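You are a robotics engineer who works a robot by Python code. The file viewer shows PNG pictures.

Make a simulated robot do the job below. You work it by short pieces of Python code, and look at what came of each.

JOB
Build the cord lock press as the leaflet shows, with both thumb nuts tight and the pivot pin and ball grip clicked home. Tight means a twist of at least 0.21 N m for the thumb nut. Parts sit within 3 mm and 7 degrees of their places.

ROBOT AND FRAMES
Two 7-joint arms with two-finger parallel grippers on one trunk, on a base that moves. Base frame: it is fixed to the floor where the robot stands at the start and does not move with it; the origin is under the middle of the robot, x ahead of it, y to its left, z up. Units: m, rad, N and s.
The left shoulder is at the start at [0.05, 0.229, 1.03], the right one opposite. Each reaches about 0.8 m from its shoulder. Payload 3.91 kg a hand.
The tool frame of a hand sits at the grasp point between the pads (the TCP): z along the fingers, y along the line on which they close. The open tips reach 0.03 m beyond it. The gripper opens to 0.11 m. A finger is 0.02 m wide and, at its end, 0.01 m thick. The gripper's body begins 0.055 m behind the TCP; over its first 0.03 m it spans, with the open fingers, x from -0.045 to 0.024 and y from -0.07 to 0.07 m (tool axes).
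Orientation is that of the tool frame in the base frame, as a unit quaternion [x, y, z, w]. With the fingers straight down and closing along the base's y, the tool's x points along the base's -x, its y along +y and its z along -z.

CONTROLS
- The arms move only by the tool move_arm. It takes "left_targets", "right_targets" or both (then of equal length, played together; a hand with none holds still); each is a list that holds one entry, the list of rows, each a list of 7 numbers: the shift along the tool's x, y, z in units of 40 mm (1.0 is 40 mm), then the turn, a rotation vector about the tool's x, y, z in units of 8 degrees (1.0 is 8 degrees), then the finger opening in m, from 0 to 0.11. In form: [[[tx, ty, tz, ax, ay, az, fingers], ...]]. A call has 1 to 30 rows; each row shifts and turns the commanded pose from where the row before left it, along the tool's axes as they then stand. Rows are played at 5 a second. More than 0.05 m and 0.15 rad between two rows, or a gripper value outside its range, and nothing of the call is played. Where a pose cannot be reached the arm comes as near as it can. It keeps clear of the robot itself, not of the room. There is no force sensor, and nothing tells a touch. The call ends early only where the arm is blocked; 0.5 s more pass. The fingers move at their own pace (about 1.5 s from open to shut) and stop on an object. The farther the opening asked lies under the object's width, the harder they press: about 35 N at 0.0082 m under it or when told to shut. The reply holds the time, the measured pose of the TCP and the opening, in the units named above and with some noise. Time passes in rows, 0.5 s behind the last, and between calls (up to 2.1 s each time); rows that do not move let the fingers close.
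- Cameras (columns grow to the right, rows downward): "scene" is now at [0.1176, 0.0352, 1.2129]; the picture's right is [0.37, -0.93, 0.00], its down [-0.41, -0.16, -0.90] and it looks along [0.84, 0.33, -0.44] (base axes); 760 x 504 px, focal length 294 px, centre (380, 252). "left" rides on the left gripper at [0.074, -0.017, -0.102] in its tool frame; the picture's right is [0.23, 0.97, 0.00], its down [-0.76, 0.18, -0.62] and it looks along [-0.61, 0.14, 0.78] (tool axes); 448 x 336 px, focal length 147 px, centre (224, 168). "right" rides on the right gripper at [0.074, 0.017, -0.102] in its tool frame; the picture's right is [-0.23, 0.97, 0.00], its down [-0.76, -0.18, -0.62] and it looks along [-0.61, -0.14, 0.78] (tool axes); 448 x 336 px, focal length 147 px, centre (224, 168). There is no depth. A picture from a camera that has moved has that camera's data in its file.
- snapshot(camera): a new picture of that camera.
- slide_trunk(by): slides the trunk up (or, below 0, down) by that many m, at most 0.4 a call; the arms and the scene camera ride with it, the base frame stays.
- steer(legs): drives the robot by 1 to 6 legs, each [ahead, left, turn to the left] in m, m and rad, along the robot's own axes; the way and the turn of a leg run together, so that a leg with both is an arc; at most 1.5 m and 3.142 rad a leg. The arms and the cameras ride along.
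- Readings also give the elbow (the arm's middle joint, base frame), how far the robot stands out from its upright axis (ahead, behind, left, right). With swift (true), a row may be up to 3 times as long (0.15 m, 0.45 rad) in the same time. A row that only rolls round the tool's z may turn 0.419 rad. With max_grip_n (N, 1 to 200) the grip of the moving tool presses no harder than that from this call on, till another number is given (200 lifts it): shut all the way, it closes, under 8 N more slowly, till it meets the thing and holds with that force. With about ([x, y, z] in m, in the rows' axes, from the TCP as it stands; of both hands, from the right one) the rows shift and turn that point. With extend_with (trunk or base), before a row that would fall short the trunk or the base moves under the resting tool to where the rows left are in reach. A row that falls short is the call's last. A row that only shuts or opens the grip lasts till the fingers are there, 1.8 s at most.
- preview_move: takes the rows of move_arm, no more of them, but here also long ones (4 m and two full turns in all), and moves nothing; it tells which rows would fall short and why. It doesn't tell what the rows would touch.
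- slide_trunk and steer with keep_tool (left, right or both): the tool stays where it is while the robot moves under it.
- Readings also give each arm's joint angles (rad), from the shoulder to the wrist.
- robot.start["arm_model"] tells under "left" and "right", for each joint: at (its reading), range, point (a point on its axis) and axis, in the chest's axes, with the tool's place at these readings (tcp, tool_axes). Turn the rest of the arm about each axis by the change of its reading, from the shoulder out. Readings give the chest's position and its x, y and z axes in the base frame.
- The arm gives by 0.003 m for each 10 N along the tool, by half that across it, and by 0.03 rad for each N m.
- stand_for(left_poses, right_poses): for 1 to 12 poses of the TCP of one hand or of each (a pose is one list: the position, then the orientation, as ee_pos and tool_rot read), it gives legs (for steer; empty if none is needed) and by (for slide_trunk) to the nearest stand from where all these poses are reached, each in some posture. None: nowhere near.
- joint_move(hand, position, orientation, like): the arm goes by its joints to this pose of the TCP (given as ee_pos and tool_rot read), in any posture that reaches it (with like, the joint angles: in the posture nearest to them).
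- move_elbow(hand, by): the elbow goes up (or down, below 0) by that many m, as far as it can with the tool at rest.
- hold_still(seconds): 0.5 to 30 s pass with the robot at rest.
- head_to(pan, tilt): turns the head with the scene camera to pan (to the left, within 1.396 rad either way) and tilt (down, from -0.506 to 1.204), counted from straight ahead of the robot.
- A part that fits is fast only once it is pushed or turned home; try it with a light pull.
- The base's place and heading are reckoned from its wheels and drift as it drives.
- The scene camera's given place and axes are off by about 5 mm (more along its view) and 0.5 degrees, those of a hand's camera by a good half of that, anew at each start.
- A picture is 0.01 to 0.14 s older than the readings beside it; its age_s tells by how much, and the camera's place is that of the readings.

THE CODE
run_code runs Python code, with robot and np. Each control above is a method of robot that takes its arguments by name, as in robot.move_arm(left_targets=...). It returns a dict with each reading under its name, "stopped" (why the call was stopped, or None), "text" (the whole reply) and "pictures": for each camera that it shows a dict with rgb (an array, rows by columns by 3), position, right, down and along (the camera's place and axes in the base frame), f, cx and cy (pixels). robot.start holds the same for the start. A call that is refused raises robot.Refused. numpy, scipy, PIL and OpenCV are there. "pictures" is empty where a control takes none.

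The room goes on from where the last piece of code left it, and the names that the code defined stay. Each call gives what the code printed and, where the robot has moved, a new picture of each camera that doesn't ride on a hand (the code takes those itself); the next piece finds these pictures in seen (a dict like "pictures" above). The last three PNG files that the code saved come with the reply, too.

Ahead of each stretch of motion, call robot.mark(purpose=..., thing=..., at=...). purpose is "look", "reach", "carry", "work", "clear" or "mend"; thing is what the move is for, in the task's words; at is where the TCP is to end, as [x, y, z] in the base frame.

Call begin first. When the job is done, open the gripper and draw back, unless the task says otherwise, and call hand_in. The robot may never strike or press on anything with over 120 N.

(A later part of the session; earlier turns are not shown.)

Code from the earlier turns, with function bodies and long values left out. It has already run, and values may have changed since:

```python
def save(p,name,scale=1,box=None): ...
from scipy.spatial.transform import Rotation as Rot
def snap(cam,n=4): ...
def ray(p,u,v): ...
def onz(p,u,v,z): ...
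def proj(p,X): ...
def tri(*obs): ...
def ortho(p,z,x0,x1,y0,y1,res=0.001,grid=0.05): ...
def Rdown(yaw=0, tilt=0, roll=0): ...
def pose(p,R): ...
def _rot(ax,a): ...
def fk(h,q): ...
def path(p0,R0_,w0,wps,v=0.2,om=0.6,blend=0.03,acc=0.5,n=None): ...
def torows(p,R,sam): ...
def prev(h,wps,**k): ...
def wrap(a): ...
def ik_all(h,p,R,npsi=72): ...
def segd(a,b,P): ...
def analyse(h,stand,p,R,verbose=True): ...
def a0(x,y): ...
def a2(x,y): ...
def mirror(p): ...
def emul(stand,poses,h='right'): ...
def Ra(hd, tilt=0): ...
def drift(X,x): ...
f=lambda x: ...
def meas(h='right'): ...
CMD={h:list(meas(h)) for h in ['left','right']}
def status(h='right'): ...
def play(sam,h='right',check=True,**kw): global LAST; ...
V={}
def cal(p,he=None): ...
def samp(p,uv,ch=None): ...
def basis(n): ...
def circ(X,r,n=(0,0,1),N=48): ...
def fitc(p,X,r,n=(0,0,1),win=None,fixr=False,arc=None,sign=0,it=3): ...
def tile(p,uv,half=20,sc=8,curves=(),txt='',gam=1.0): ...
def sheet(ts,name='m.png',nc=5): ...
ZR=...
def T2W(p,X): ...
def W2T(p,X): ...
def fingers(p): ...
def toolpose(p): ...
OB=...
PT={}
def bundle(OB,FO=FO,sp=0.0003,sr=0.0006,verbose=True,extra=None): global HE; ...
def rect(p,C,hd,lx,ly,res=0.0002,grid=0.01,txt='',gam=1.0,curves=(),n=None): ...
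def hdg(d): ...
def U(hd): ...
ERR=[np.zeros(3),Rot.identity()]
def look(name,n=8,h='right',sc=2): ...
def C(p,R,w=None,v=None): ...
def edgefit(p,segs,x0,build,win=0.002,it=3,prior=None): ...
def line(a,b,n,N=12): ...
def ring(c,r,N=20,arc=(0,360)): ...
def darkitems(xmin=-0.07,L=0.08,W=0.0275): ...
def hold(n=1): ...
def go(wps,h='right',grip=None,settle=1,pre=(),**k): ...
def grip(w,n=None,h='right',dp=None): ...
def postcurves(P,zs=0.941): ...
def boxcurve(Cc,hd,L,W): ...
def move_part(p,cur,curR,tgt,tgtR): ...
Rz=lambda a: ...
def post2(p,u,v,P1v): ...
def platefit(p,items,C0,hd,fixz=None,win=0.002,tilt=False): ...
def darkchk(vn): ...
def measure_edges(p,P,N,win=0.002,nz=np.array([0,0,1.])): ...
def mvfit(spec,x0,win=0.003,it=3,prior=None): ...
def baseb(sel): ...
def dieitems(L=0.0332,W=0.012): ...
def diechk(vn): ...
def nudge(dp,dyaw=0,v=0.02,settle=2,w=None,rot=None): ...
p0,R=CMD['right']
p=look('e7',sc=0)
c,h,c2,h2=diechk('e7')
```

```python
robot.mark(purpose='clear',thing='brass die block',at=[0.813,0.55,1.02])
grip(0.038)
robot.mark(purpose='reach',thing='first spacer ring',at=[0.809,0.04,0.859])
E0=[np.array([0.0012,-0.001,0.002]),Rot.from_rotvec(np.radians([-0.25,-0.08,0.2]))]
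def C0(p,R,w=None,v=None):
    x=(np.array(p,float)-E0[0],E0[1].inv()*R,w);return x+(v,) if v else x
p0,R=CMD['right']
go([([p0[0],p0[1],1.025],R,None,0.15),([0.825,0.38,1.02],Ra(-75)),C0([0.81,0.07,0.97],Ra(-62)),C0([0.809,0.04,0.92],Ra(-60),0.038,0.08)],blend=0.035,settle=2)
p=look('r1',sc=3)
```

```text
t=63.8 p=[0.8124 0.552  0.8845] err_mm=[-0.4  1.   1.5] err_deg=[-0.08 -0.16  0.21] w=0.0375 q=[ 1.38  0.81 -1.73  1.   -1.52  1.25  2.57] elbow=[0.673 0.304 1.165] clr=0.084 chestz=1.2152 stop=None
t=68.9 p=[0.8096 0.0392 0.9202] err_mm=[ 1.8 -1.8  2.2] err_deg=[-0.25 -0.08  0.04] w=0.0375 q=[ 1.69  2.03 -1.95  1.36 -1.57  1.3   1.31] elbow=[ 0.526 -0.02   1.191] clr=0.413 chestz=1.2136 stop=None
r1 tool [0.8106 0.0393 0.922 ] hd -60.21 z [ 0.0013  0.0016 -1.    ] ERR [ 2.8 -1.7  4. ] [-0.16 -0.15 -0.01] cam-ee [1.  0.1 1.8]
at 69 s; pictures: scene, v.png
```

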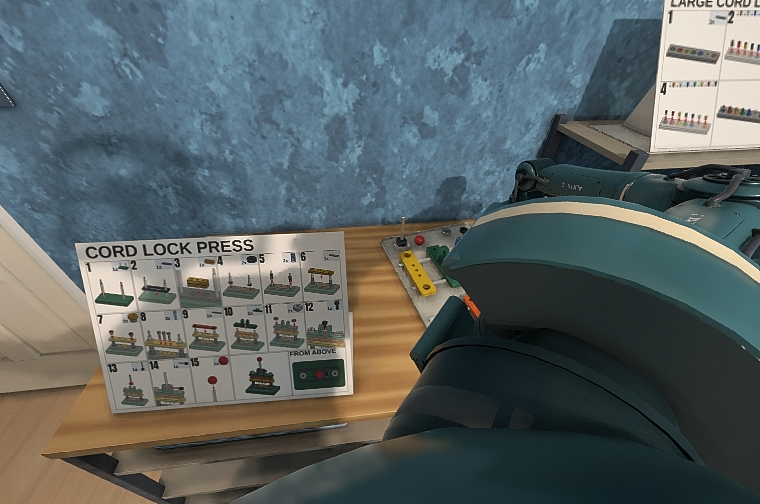

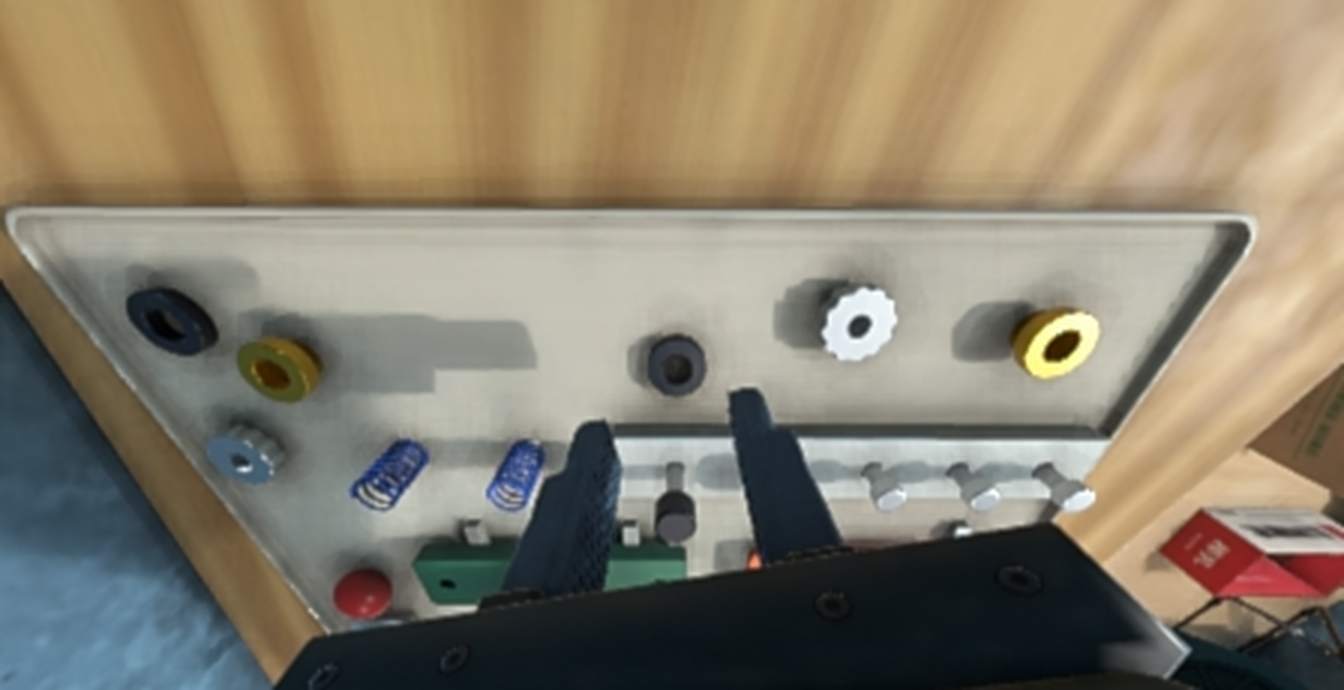

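```python
O1={'r1':dict(ringN=(677,368),ringF=(167,323),bushF=(270,374),nutF=(240,461),nutN=(859,326),bushN=(1063,346),grF=(448,583),ball=(362,593),pu3=(890,499),pu2=(984,498),pu1=(1078,497),pin=(675,524)),
'e1':dict(ringF=(379,200),bushF=(483,325),nutF=(338,367),grF=(474,574),ball=(351,541)),
'e2':dict(bushF=(314,203),nutF=(153,271),nutN=(946,491),grF=(378,543),ball=(230,507)),
't1':dict(bushF=(1022,122),nutN=(864,524),pin=(824,468)),
'd1':dict(bushN=(1221,337),pu3=(1162,212),pu2=(1106,351),pu1=(1070,452)),
'd2':dict(pu2=(1295,431),pu1=(1210,547))}
ZR.update(ringN=(0.835,0.0062),ringF=(0.835,0.0062),bushF=(0.845,0.0063),bushN=(0.845,0.0063),nutF=(0.842,0.004),nutN=(0.842,0.004),grF=(0.848,0.0042),ball=(0.842,0.015),pu1=(0.866,0.0065),pu2=(0.866,0.0065),pu3=(0.866,0.0065),pin=(0.884,0.008))
ts=[];OB2=[]
for vn,d in O1.items():
    p=cal(V[vn])
    for k,uv in d.items():
        X=onz(p,uv[0]/3,uv[1]/3,ZR[k][0]);n=(0,0,1) if k!='ball' else p['position']-X
        X,r_,e=fitc(p,X,ZR[k][1],n=n,win=0.002 if k!='ball' else 0.003);u=proj(p,X);OB2.append((vn,k,u));print(vn,k,X.round(4),round(r_*1000,2),round(e,2))
        ts.append(tile(p,u,20,5,[circ(X,r_,n)],vn+k))
sheet(ts,nc=8)
```

```text
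r1 ringN [0.8077 0.0397 0.835 ] 6.74 0.18
r1 ringF [1.013  0.0829 0.835 ] 6.25 0.27
r1 bushF [0.9685 0.0869 0.845 ] 6.29 0.28
r1 nutF [0.9965 0.1415 0.842 ] 3.67 0.33
r1 nutN [ 7.454e-01 -1.000e-04  8.420e-01] 4.31 0.16
r1 bushN [ 0.6658 -0.0172  0.845 ] 6.39 0.17
r1 grF [0.8995 0.1966 0.848 ] 4.04 0.24
r1 ball [0.9515 0.2288 0.8417] 15.22 0.42
r1 pu3 [0.7022 0.0577 0.866 ] 5.79 0.28
r1 pu2 [0.6624 0.0456 0.866 ] 5.63 0.29
r1 pu1 [0.622  0.0338 0.866 ] 6.09 0.28
r1 pin [0.7952 0.0849 0.884 ] 9.15 0.32
e1 ringF [1.0103 0.0822 0.835 ] 6.56 0.28
e1 bushF [0.9664 0.0864 0.845 ] 6.68 0.17
e1 nutF [0.9943 0.1408 0.842 ] 4.16 0.22
e1 grF [0.8981 0.1956 0.848 ] 3.65 0.15
e1 ball [0.9513 0.228  0.8416] 15.35 0.44
e2 bushF [0.9679 0.085  0.845 ] 6.84 0.23
e2 nutF [0.9956 0.139  0.842 ] 4.22 0.22
e2 nutN [ 7.488e-01 -8.000e-04  8.420e-01] 3.82 0.23
e2 grF [0.8997 0.1937 0.848 ] 4.14 0.2
e2 ball [0.9521 0.2255 0.8416] 15.17 0.39
t1 bushF [0.9676 0.086  0.845 ] 6.42 0.29
t1 nutN [7.445e-01 8.000e-04 8.420e-01] 3.43 0.22
t1 pin [0.7957 0.0868 0.884 ] 9.45 0.44
d1 bushN [ 0.6647 -0.0169  0.845 ] 6.37 0.2
d1 pu3 [0.7026 0.0571 0.866 ] 5.81 0.23
d1 pu2 [0.6618 0.0457 0.866 ] 6.4 0.31
d1 pu1 [0.6218 0.0336 0.866 ] 6.14 0.38
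d2 pu2 [0.6629 0.0468 0.866 ] 6.15 0.36
d2 pu1 [0.6226 0.0359 0.866 ] 6.39 0.32
at 69 s; pictures: m.png
```

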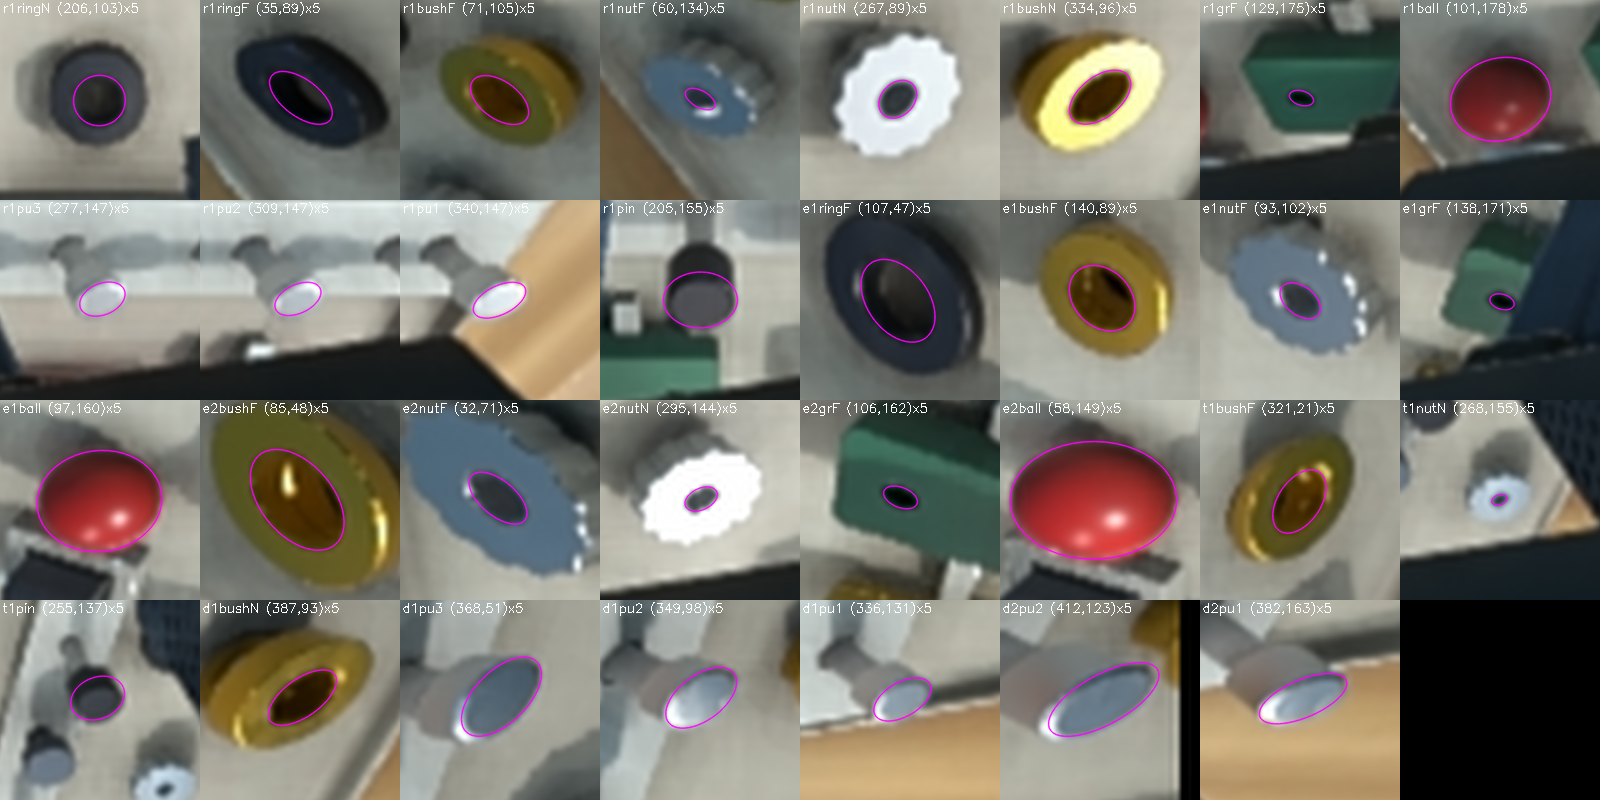

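```python
OB3=[]
for vn in ['d3','d4','d5','e3']:
    p=cal(V[vn]);u={'d3':np.array([188+288/15,49+290/15])}.get(vn)
    if u is None: u=proj(p,{'d4':[0.82121641,0.48860662,0.9647],'d5':[0.82129557,0.48844037,0.9647],'e3':[0.82148323,0.48807999,0.9647]}[vn])
    OB3.append((vn,'P1',u))
OBall=OB+OB2+OB3
s=bundle(OBall,sp=0.0007,sr=0.0012,verbose=False,extra=lambda X:[(np.linalg.norm(X['yelN']-X['yelF'])-0.124)/0.0003])
for k in PT: print(k,PT[k].round(4))
def cyl(Cc,r,z0,z1): return [circ([Cc[0],Cc[1],z1],r),circ([Cc[0],Cc[1],z0],r)]
ts=[]
for vn,k in [('r1','ringF'),('e1','ringF'),('r1','ringN')]:
    p=cal(V[vn]);u=[o[2] for o in OB2 if o[:2]==(vn,k)][0];X=onz(p,*u,PT['ringF'][2]);print(X)
    ts.append(tile(p,u,22,10,cyl(X,0.0125,X[2]-0.009,X[2]),vn+k,0.7))
for vn,k,rr,hh in [('e2','bushF',0.0125,0.008),('d1','bushN',0.0125,0.008),('e2','nutF',0.014,0.009)]:
    p=cal(V[vn]);u=[o[2] for o in OB2 if o[:2]==(vn,k)][0];X=onz(p,*u,PT[k][2])
    ts.append(tile(p,u,31,7,cyl(X,rr,X[2]-hh,X[2])+[circ([X[0],X[1],0.8265],0.009)],vn+k,0.7))
sheet(ts,nc=3)
```

```text
HE [-0.2   1.49  6.13  7.08  2.81 -1.11] +- [0.29 0.72 1.12 2.1  1.4  1.62] fing [ 9.12  1.09 29.72] rms 0.51
darkF [0.6942 0.2171 0.8423]
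orF [0.7171 0.139  0.8399]
yelN [0.7548 0.2415 0.8464]
y1 [0.795  0.2534 0.8464]
y2 [0.8142 0.2592 0.846 ]
y3 [0.833  0.2651 0.8459]
yelF [0.8736 0.277  0.8467]
P1 [0.8216 0.4887 0.9643]
grF [0.8989 0.1969 0.8466]
ringF [1.011  0.0818 0.8355]
bushF [0.9674 0.0862 0.8449]
nutF [0.9953 0.1407 0.8416]
nutN [ 0.744  -0.      0.8392]
bushN [ 0.6644 -0.0173  0.8435]
ball [0.9524 0.2314 0.8385]
pu3 [0.7022 0.0575 0.8654]
pu2 [0.6616 0.0457 0.865 ]
pu1 [0.6209 0.0338 0.8646]
pin [0.7947 0.086  0.8816]
[1.011943   0.08233902 0.83549751]
[1.00992714 0.08192597 0.83549751]
[0.80782977 0.03955773 0.83549751]
at 69 s; pictures: m.png
```

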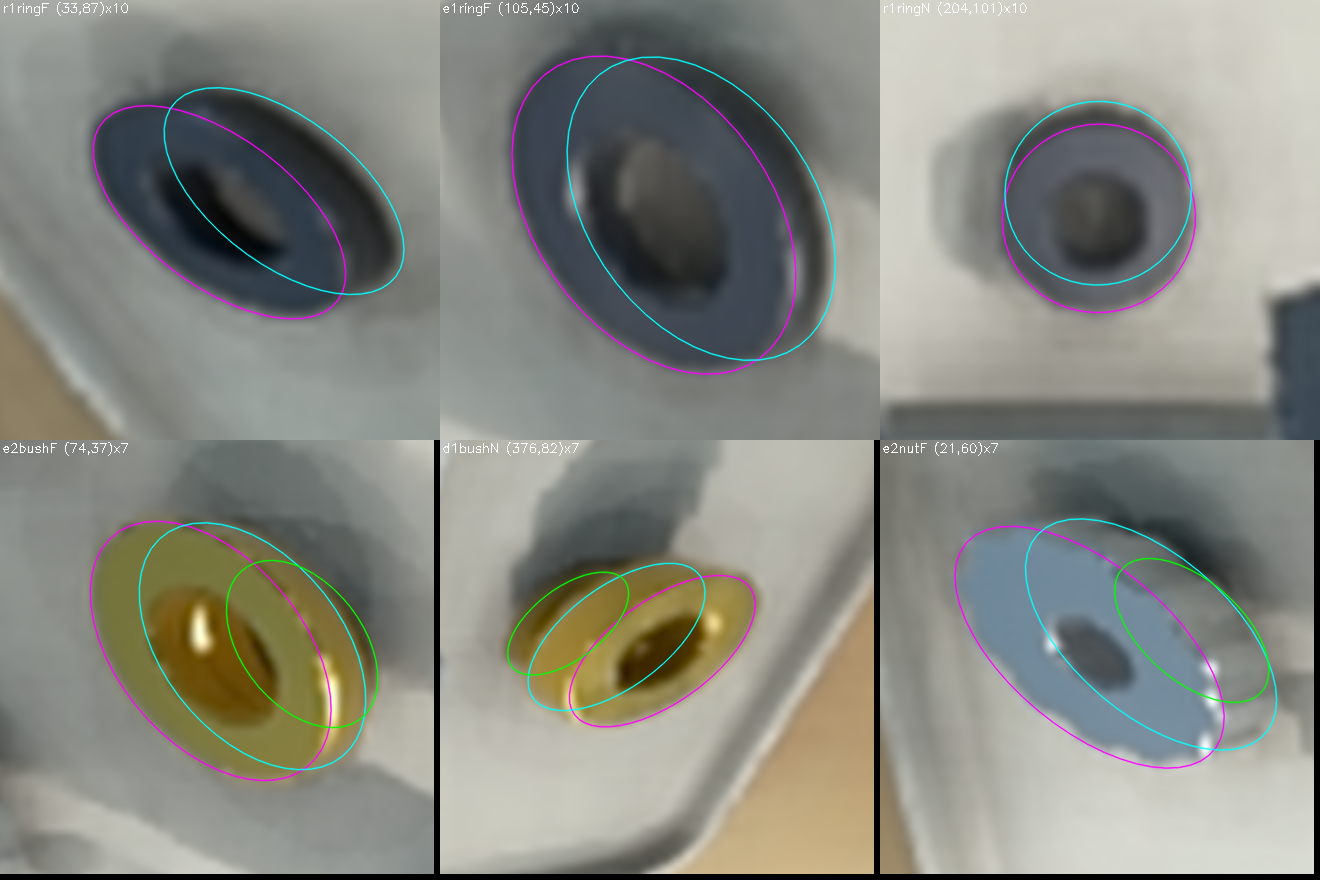

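```python
P1=np.array([0.8215,0.4886,0.9643]);P2=P1+0.124*U(97.65);print(P2)
ERR[0]=np.array([0.002,-0.0016,0.0025])
go([C([0.8079,0.0398,0.88],Ra(-60),None,0.1),C([0.8079,0.0398,0.8585],Ra(-60),None,0.03)],settle=1)
p=look('r2',sc=0);X,r_,e=fitc(p,[0.8079,0.0398,0.8345],0.0065,win=0.002);print(X,r_,e,(W2T(p,X)*1000).round(1))
if np.abs(W2T(p,X)[:2]).max()<0.004:
    grip(0.013)
    robot.mark(purpose='carry',thing='first spacer ring onto the far post',at=[P2[0],P2[1],0.92])
    p0=CMD['right'][0]
    go([(p0+[0,0,0.085],None,None,0.15),([0.82,0.3,1.03],Ra(-50)),C0([0.815,0.52,1.04],Ra(-35)),C0([P2[0],P2[1],1.026],Ra(-30),None,0.1)],blend=0.04,settle=2)
    p=look('r3',sc=3)
```

```text
[0.80499295 0.61149637 0.9643    ]
t=70.5 p=[0.8085 0.0388 0.8582] err_mm=[ 2.6 -2.6  2.2] err_deg=[-0.05  0.05  0.4 ] w=0.0375 q=[ 1.75  1.96 -2.21  1.27 -1.5   1.1   1.28] elbow=[ 0.545 -0.005  1.184] clr=0.408 chestz=1.2131 stop=None
r2 tool [0.8082 0.0402 0.8595] hd -59.62 z [-6.e-04  1.e-03 -1.e+00] ERR [ 2.3 -1.2  3.5] [-0.1  -0.12  0.37] cam-ee [-0.3  1.4  1.3]
[0.80661363 0.03949148 0.8345    ] 0.006728710591416924 0.25661191837121267 [-0.2  1.7 25. ]
t=71.3 p=[0.8086 0.0389 0.8584] err_mm=[ 2.7 -2.5  2.4] err_deg=[-0.   -0.11  0.4 ] w=0.0251 q=[ 1.75  1.96 -2.21  1.27 -1.5   1.1   1.28] elbow=[ 0.545 -0.005  1.184] clr=0.408 chestz=1.2131 stop=None
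t=76.4 p=[0.8036 0.6108 1.0261] err_mm=[-0.2 -1.7  2.1] err_deg=[-0.03 -0.14 -0.07] w=0.0251 q=[ 1.61  0.68 -1.65  0.92 -1.51  1.54  1.69] elbow=[0.666 0.342 1.222] clr=0.144 chestz=1.2154 stop=None
r3 tool [0.8045 0.6113 1.0267] hd -30.22 z [ 0.001   0.0024 -1.    ] ERR [ 0.7 -1.2  2.7] [-0.11 -0.14 -0.02] cam-ee [0.9 0.5 0.6]
at 76 s; pictures: scene, v.png
```

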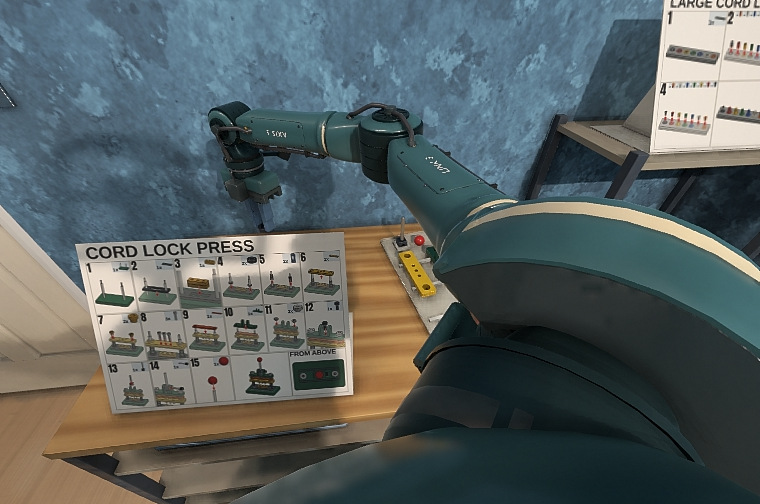

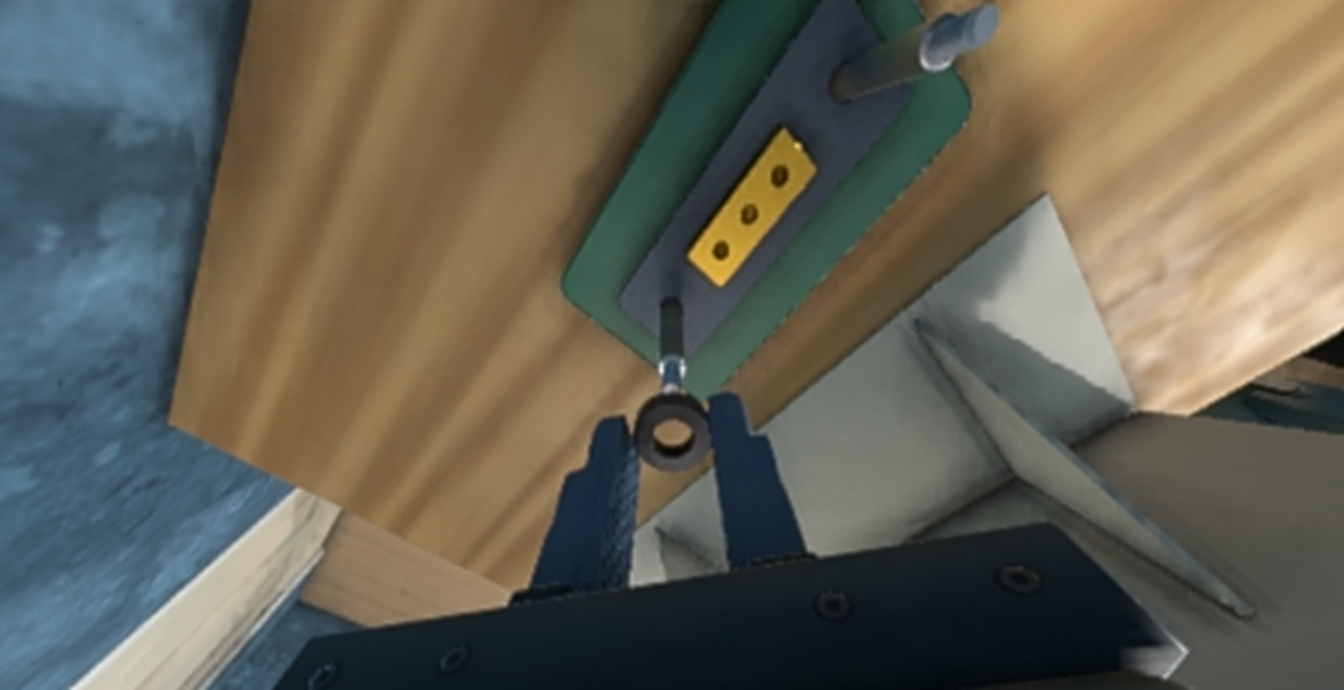

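```python
ZS=0.940
def postcurves(P,zs=ZS): return [circ(P,0.003),circ(np.r_[P[:2],zs],0.006),circ(np.r_[P[:2],0.853],0.006)]
def heldcircle(p,X0,r,win=0.002,arc=None,n=(0,0,1)):
    """circle of known radius, free depth"""
    X,r_,e=fitc(p,X0,r,win=win,arc=arc,n=n);return X,r_,e
p=cal(V['r3'])
X,r_,e=fitc(p,T2W(p,[0,0.0004,0.0245]),0.0066,win=0.002);print('hole',X,r_,e,(W2T(p,X)*1000).round(1))
Xo,ro,e=fitc(p,X,0.0125,win=0.002,arc=(90,210));print('outer',Xo,ro,e)
c,h,t,e,_=platefit(p,dieitems(),[0.813,0.55,0.8666],-82.4,win=0.002,fixz=0.8666);print('die',c,h,e)
sheet([tile(p,(224,128),34,10,postcurves(P2)+cyl(X,0.0125,X[2]-0.008,X[2]),'P2',0.7),tile(p,(224,128),34,10,[],'P2',0.7),tile(p,(305,22),34,10,postcurves(P1),'P1',0.7)],nc=3)
```

```text
hole [0.80431285 0.61102481 1.00217218] 0.00674344951008219 0.3139274293276368 [-0.   0.4 24.5]
outer [0.80552835 0.60925731 1.00217218] 0.014408202554988366 0.31242895863131814
die [0.81378269 0.5502584  0.8666    ] -82.62787440599068 0.14575520000182687
at 76 s; pictures: none, as the robot has not moved
```

View /workdir/runs/start0/m.png

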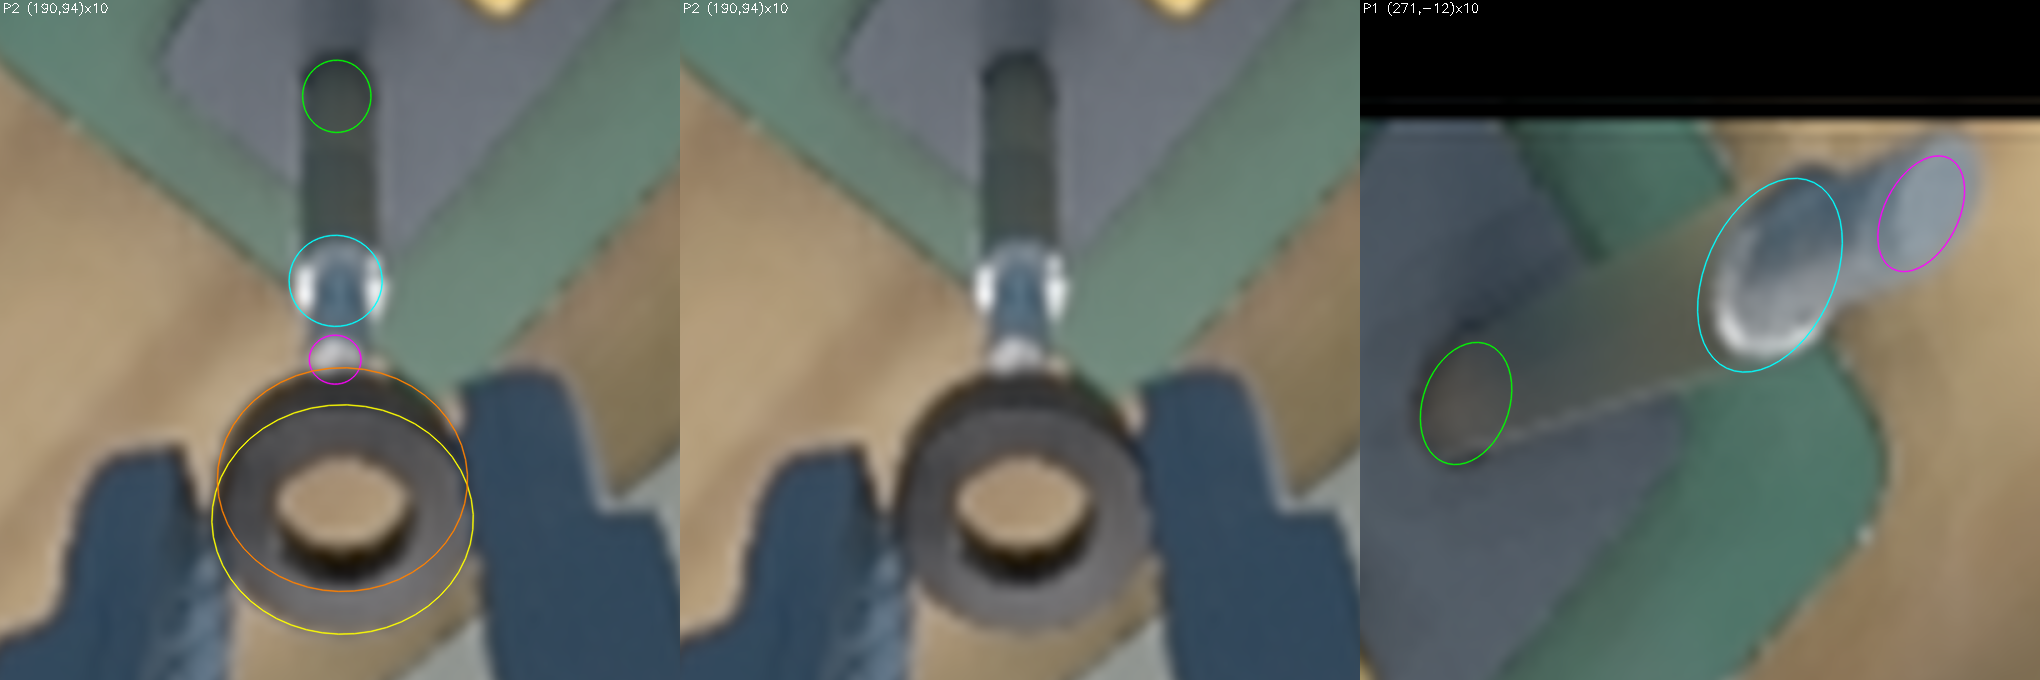

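```python
RT=np.array([0,0.0004,0.0245])
p0,R=CMD['right']
go([(p0+[0.0005,0.0002,-0.024],R,None,0.06),(p0+[0.0005,0.0002,-0.048],R,None,0.025)],settle=2)
p=look('r4',sc=0);X=T2W(p,RT);print(X)
Xs,r_,e=fitc(p,P2,0.0035,win=0.0012);print('stud',Xs,r_,e,(Xs-X)*1000)
sheet([tile(p,(224,146),20,16,[circ(Xs,0.003),circ(np.r_[X[:2],P2[2]],0.003),circ(X,0.0125),circ(X,0.0066)],'P2',0.7),tile(p,(224,146),20,16,[],'P2',0.7)],nc=3)
```

```text
t=78.5 p=[0.8039 0.6123 0.9774] err_mm=[-0.4 -0.4  1.4] err_deg=[-0.14 -0.11 -0.07] w=0.0251 q=[ 1.52  0.67 -1.66  0.9  -1.52  1.45  1.68] elbow=[0.666 0.349 1.202] clr=0.118 chestz=1.2154 stop=None
r4 tool [0.8031 0.6117 0.9784] hd -30.30 z [ 3.0e-04  2.3e-03 -1.0e+00] ERR [-1.2 -1.   2.4] [-0.12 -0.1  -0.1 ] cam-ee [-0.8 -0.6  1. ]
[0.80289585 0.61136571 0.95390477]
stud [0.80296523 0.61097943 0.9643    ] 0.003267304543523693 0.0851226341590429 [ 0.06938136 -0.38627393 10.39523016]
at 79 s; pictures: scene, m.png
```

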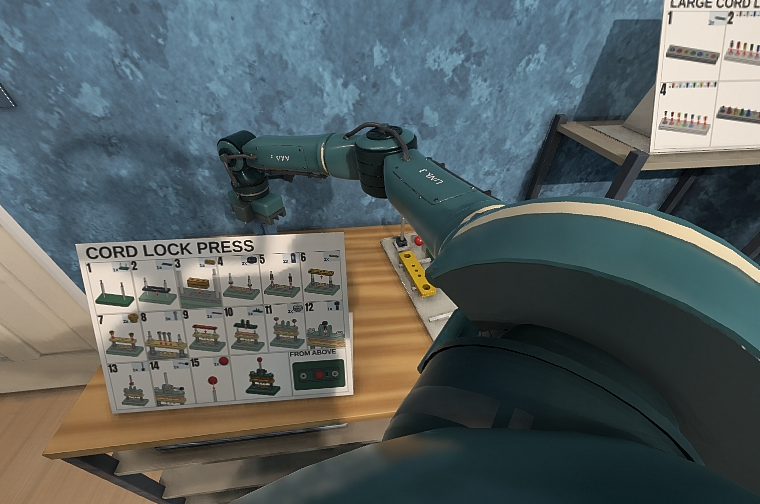

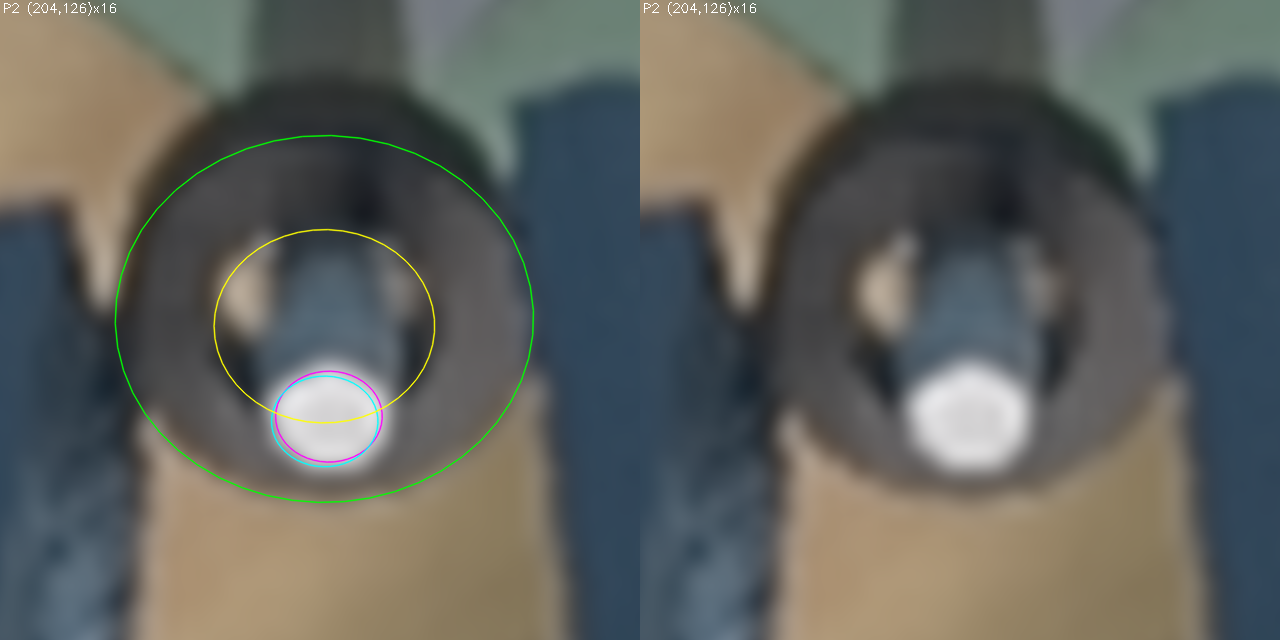

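```python
def zerr(): return (meas()[0]-CMD['right'][0])[2]*1000
nudge([0.0001,-0.0003,-0.013],v=0.015,settle=0)
if zerr()<3.8:
    nudge([0,0,-0.043],v=0.06,settle=0)
    if zerr()<4.5:
        robot.mark(purpose='clear',thing='first spacer ring')
        grip(0.038)
p=look('r5',sc=3)
```

```text
t=79.9 p=[0.8043 0.6109 0.964 ] err_mm=[-0.1 -1.5  1. ] err_deg=[-0.14 -0.11 -0.07] w=0.0251 q=[ 1.5   0.67 -1.66  0.89 -1.53  1.43  1.68] elbow=[0.664 0.346 1.195] clr=0.109 chestz=1.2153 stop=None
t=81.1 p=[0.8049 0.6104 0.9223] err_mm=[ 0.5 -2.   2.3] err_deg=[-0.06 -0.25 -0.07] w=0.0251 q=[ 1.43  0.64 -1.67  0.84 -1.54  1.35  1.66] elbow=[0.66  0.352 1.176] clr=0.084 chestz=1.2154 stop=None
t=81.9 p=[0.8039 0.611  0.9219] err_mm=[-0.5 -1.4  1.9] err_deg=[-0.08  0.11  0.07] w=0.0380 q=[ 1.42  0.64 -1.66  0.84 -1.53  1.35  1.65] elbow=[0.66  0.352 1.176] clr=0.084 chestz=1.2154 stop=None
r5 tool [0.8038 0.6111 0.9228] hd -30.17 z [ 0.0011  0.0042 -1.    ] ERR [-0.6 -1.3  2.8] [-0.01 -0.14  0.03] cam-ee [-0.1  0.1  0.9]
at 82 s; pictures: scene, v.png
```

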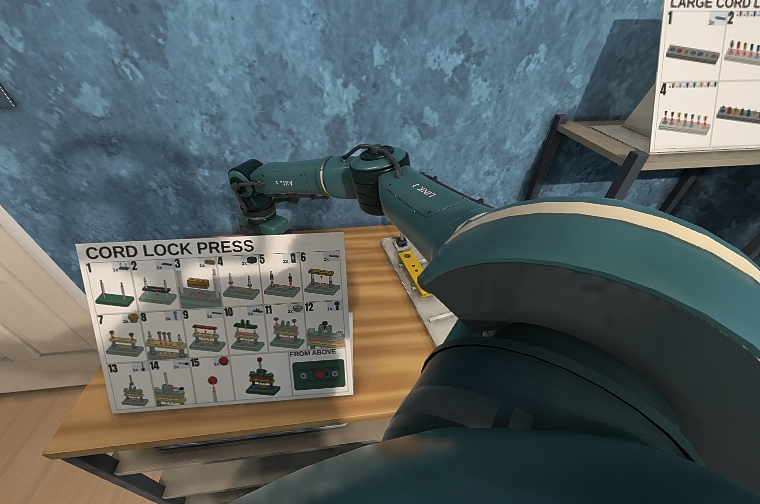

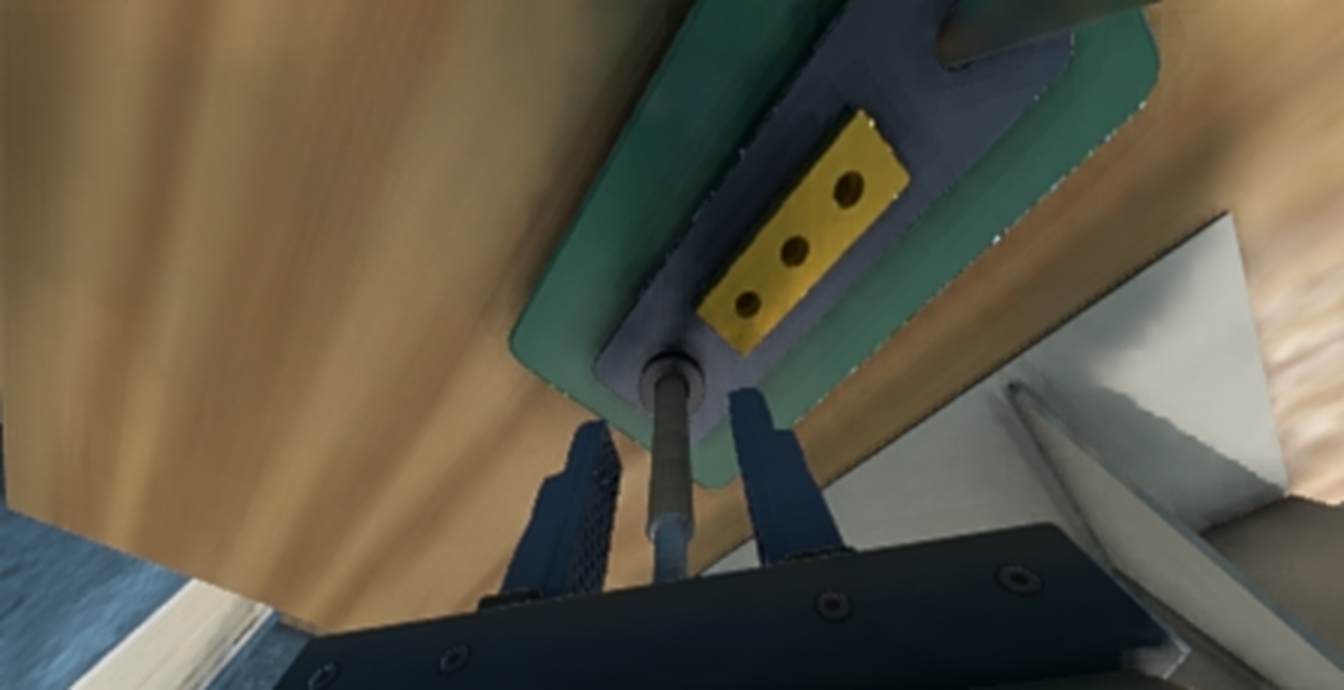

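```python
def tg(c,zc,hd,tilt,ahead=0.0025):
    R=Ra(hd,tilt);corner=np.array([c[0],c[1],zc])-U(hd)*ahead
    return corner-R.apply([-0.0095,0,0.0297]),R
robot.mark(purpose='reach',thing='second spacer ring',at=list(tg(PT['ringF'],0.828,-13,32)[0]))
g,Rg=tg(PT['ringF'],0.828,-13,32);print(g)
p0,R=CMD['right']
go([([p0[0],p0[1],1.03],R,None,0.15),([0.85,0.42,1.04],Ra(-22,12)),C0([0.95,0.14,0.99],Ra(-14,30)),C0(g+[0,0,0.035],Rg,0.038,0.08)],blend=0.035,settle=2)
p=look('s1',sc=3)
X,r_,e=fitc(p,PT['ringF']-[0,0,0.001],0.0066,win=0.003);print(X,r_,e)
```

```text
[1.00109788 0.08411582 0.85822126]
t=87.3 p=[1.0032 0.084  0.8939] err_mm=[ 3.3 -1.1  2.7] err_deg=[-0.19 -0.1   0.08] w=0.0380 q=[ 1.38  1.49 -2.12  0.81 -1.36  0.54  0.58] elbow=[0.642 0.098 1.196] clr=0.340 chestz=1.2136 stop=None
s1 tool [1.003  0.084  0.8956] hd -13.21 z [ 0.5166 -0.1184 -0.848 ] ERR [ 3.1 -1.1  4.4] [-0.12 -0.12  0.07] cam-ee [-0.2  0.   1.7]
[1.01198248 0.08129738 0.83449751] 0.006623540902633679 0.45040062218591065
at 87 s; pictures: scene, v.png
```

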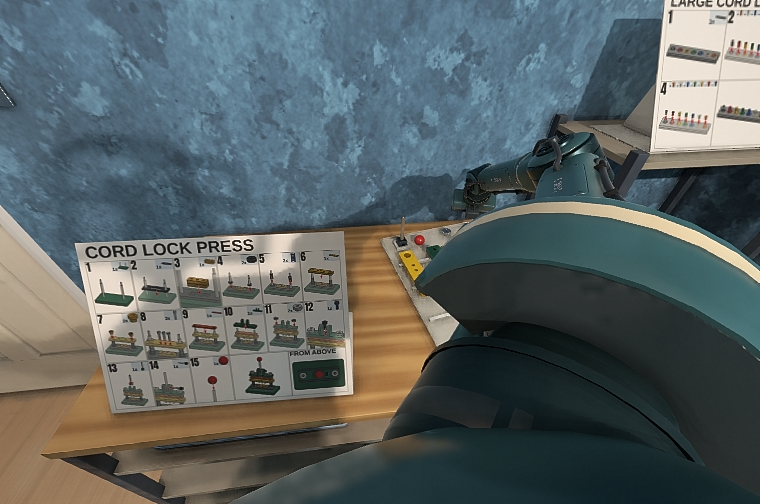

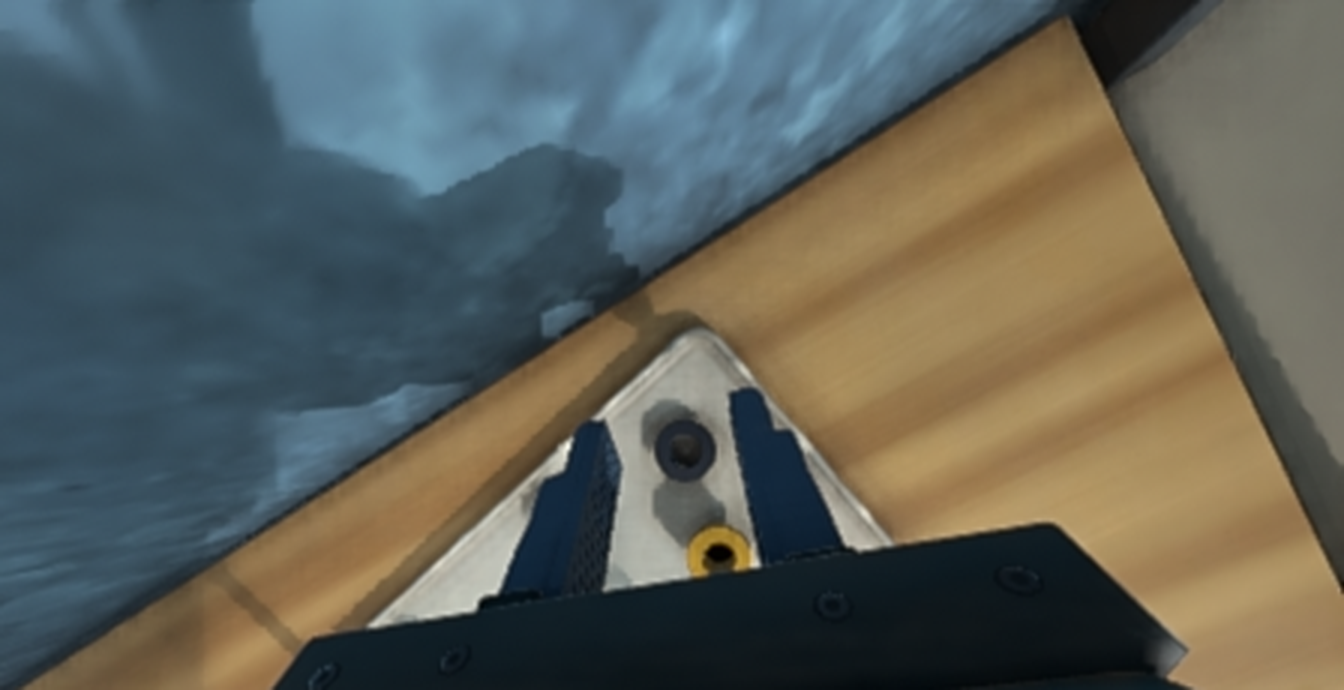

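```python
X,r_,e=fitc(p,X,0.0125,win=0.002);print(X,r_,e)
ERR[0]=np.array([0.003,-0.0011,0.0032])
g,Rg=tg(X,0.828,-13,32)
go([C(g,Rg,None,0.04)],settle=1)
p=look('s2',sc=0);X,r_,e=fitc(p,X,0.0125,win=0.002);print(X,r_,e,'rel corner',(Rz(13).apply(X-T2W(p,[-0.0095,0,0.0297]))*1000).round(1))
sheet([tile(p,(224,150),45,8,[circ(X,r_)],'ring',0.7)])
```

```text
[1.01215566 0.08200153 0.83449751] 0.01277121766856811 0.19828881099291445
t=88.7 p=[1.0029 0.0847 0.858 ] err_mm=[ 3.7 -0.7  3. ] err_deg=[-0.06 -0.14 -0.05] w=0.0380 q=[ 1.2   1.39 -2.13  0.7  -1.12  0.44  0.48] elbow=[0.65  0.118 1.174] clr=0.320 chestz=1.2136 stop=None
s2 tool [1.0024 0.0854 0.8571] hd -13.18 z [ 0.5171 -0.1175 -0.8478] ERR [ 3.2 -0.   2.1] [ 0.05 -0.18 -0.  ] cam-ee [-0.5  0.7 -0.9]
[1.01260826 0.08178563 0.83449751] 0.01298315303748332 0.3645658741809725 rel corner [ 3.  -1.3  7.6]
at 89 s; pictures: scene, m.png
```

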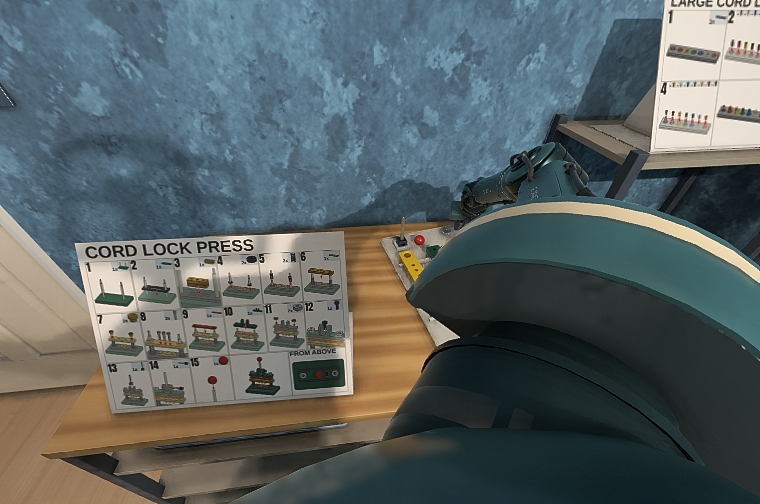

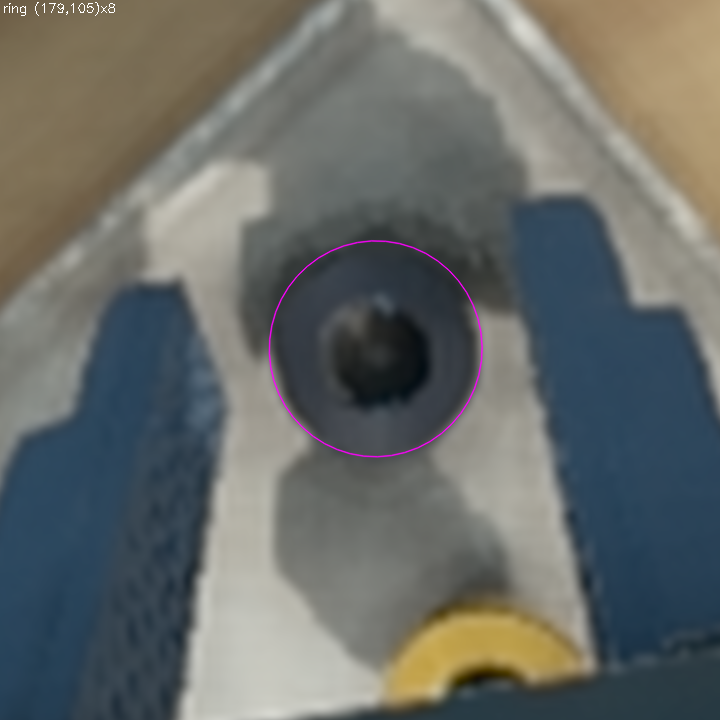

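```python
RT=W2T(p,X);RT[1]=0.0004;print(RT)
grip(0.013)
Rp=Ra(78,32);g=np.r_[P1[:2],0.981]-Rp.apply(RT)
robot.mark(purpose='carry',thing='second spacer ring onto the near post',at=list(g-[0,0,0.115]))
p0=CMD['right'][0]
go([(p0+[-0.005,0,0.10],None,None,0.15),([0.9,0.22,1.03],Ra(25,32)),C0([0.825,0.44,1.035],Ra(72,32)),C0(g+[0,0,0.02],Rp),C0(g,Rp,None,0.04)],blend=0.04,settle=2,om=0.7)
p=look('s3',sc=3)
X,r_,e=fitc(p,T2W(p,RT),0.0125,win=0.002);print('ring',X,r_,e,W2T(p,X))
sheet([tile(p,(226,150),20,16,[circ(P1,0.003),circ(np.r_[X[:2],P1[2]],0.003),circ(X,0.0125),circ(X,0.0066)],'P1',0.7),tile(p,(226,150),20,16,[],'P1',0.7)],nc=3)
```

```text
[-0.0028958   0.0004      0.02486225]
t=89.5 p=[1.0017 0.085  0.8567] err_mm=[ 2.5 -0.4  1.7] err_deg=[-0.06 -0.14 -0.05] w=0.0246 q=[ 1.2   1.4  -2.13  0.72 -1.13  0.44  0.49] elbow=[0.65  0.117 1.175] clr=0.321 chestz=1.2136 stop=None
t=93.8 p=[0.8178 0.4786 1.0031] err_mm=[ 0.1 -0.6  1.5] err_deg=[-0.24 -0.18  0.18] w=0.0246 q=[ 1.46  1.42 -1.6   1.63 -1.44  0.89 -0.3 ] elbow=[0.651 0.118 1.21 ] clr=0.163 chestz=1.2162 stop=None
s3 tool [0.8167 0.478  1.0047] hd 78.09 z [ 0.1111  0.5188 -0.8477] ERR [-0.9 -1.2  3.1] [-0.23 -0.17  0.24] cam-ee [-1.1 -0.6  1.6]
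ring [0.81951271 0.48862121 0.98212739] 0.01254736834380138 0.32755686125559685 [-0.00269105  0.0004752   0.02499052]
at 94 s; pictures: scene, v.png, m.png
```

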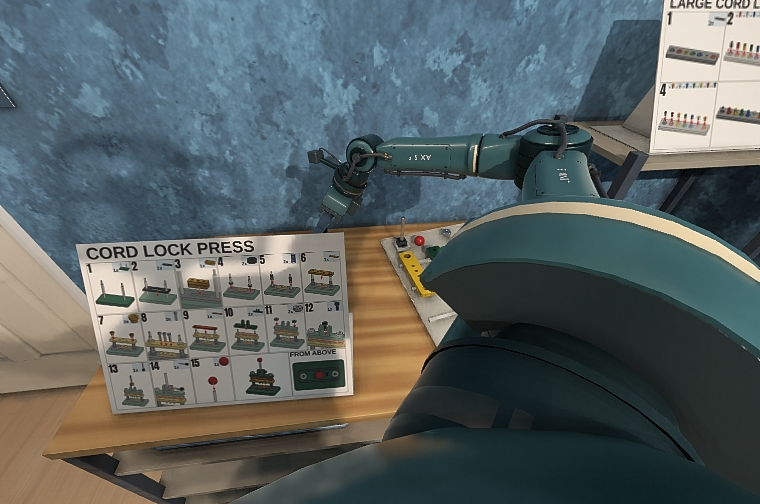

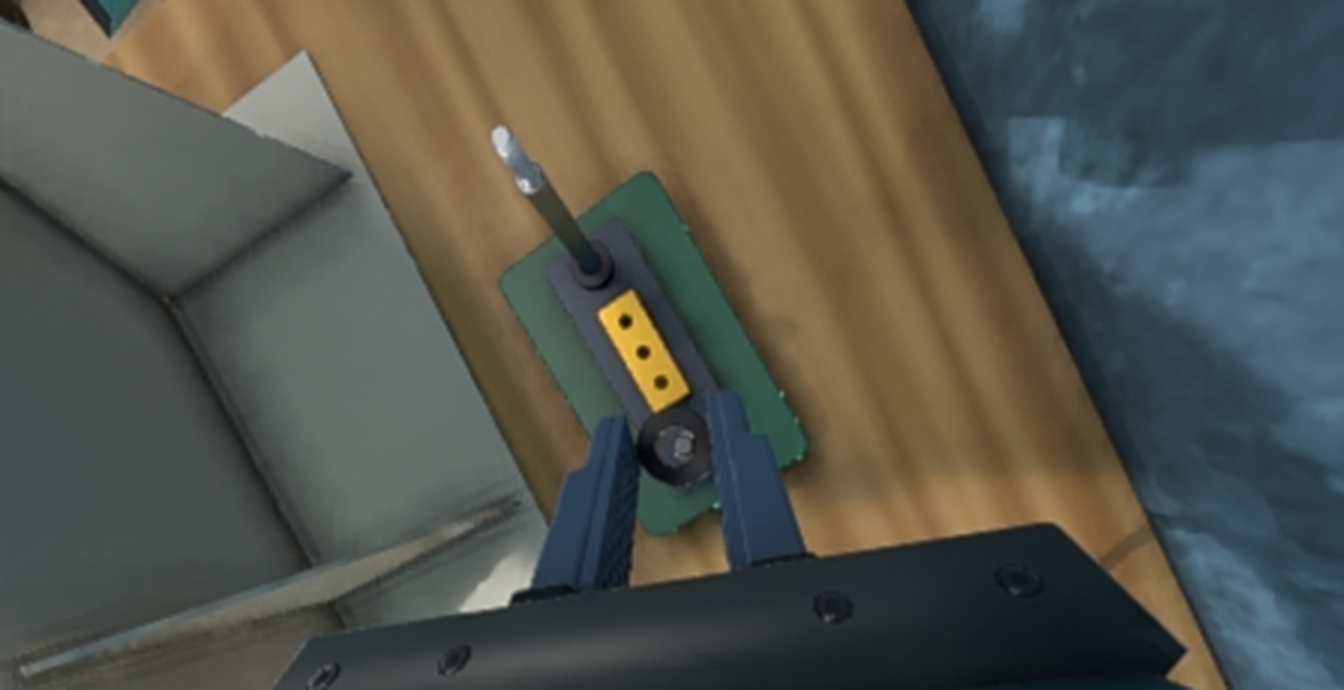

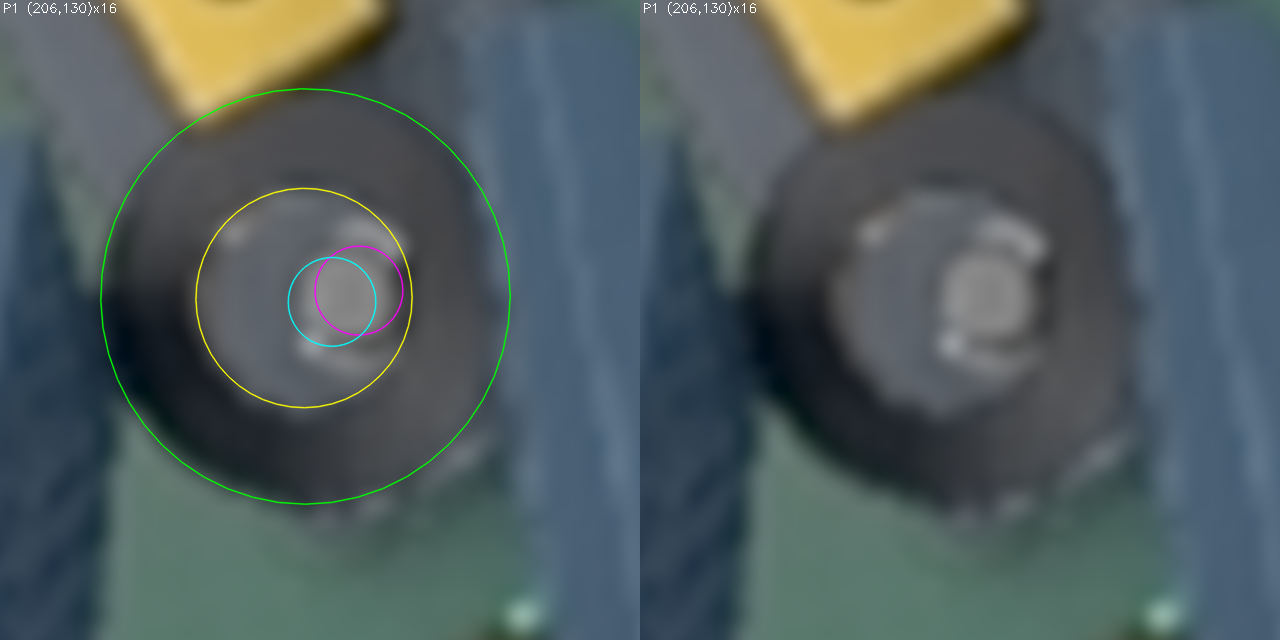

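```python
Xs=onz(p,206+348/16,130+293/16,P1[2]);Xr=onz(p,206+303/16,130+301/16,X[2]);RT=W2T(p,Xr);d=Xs-Xr;print(d*1000)
p0,R=CMD['right']
go([(p0+[d[0],d[1],-0.005],R,None,0.02),(p0+[d[0],d[1],-0.028],R,None,0.025)],blend=0.002,settle=2)
p=look('s4',sc=0);X=T2W(p,RT)
Xs,r_,e=fitc(p,np.r_[X[:2],P1[2]],0.0033,win=0.0015);print('stud',Xs,r_,e,(Xs-X)*1000)
sheet([tile(p,(226,150),20,16,[circ(Xs,0.003),circ(np.r_[X[:2],P1[2]],0.003),circ(X,0.0125),circ(X,0.0066)],'P1',0.7),tile(p,(226,150),20,16,[],'P1',0.7)],nc=3)
```

```text
[  1.32850933   0.24857588 -17.82739118]
t=95.5 p=[0.8201 0.4776 0.9754] err_mm=[ 1.1 -1.8  1.8] err_deg=[-0.24 -0.18  0.18] w=0.0246 q=[ 1.4   1.4  -1.62  1.6  -1.43  0.81 -0.32] elbow=[0.656 0.123 1.202] clr=0.153 chestz=1.2162 stop=None
s4 tool [0.8199 0.478  0.9773] hd 78.03 z [ 0.1118  0.5188 -0.8476] ERR [ 0.8 -1.4  3.7] [-0.22 -0.17  0.18] cam-ee [-0.2  0.4  1.9]
stud [0.82089288 0.48945805 0.9643    ] 0.0032939849097791546 0.1256181125949738 [-1.66963724  0.92014784  9.57430405]
at 96 s; pictures: scene, m.png
```

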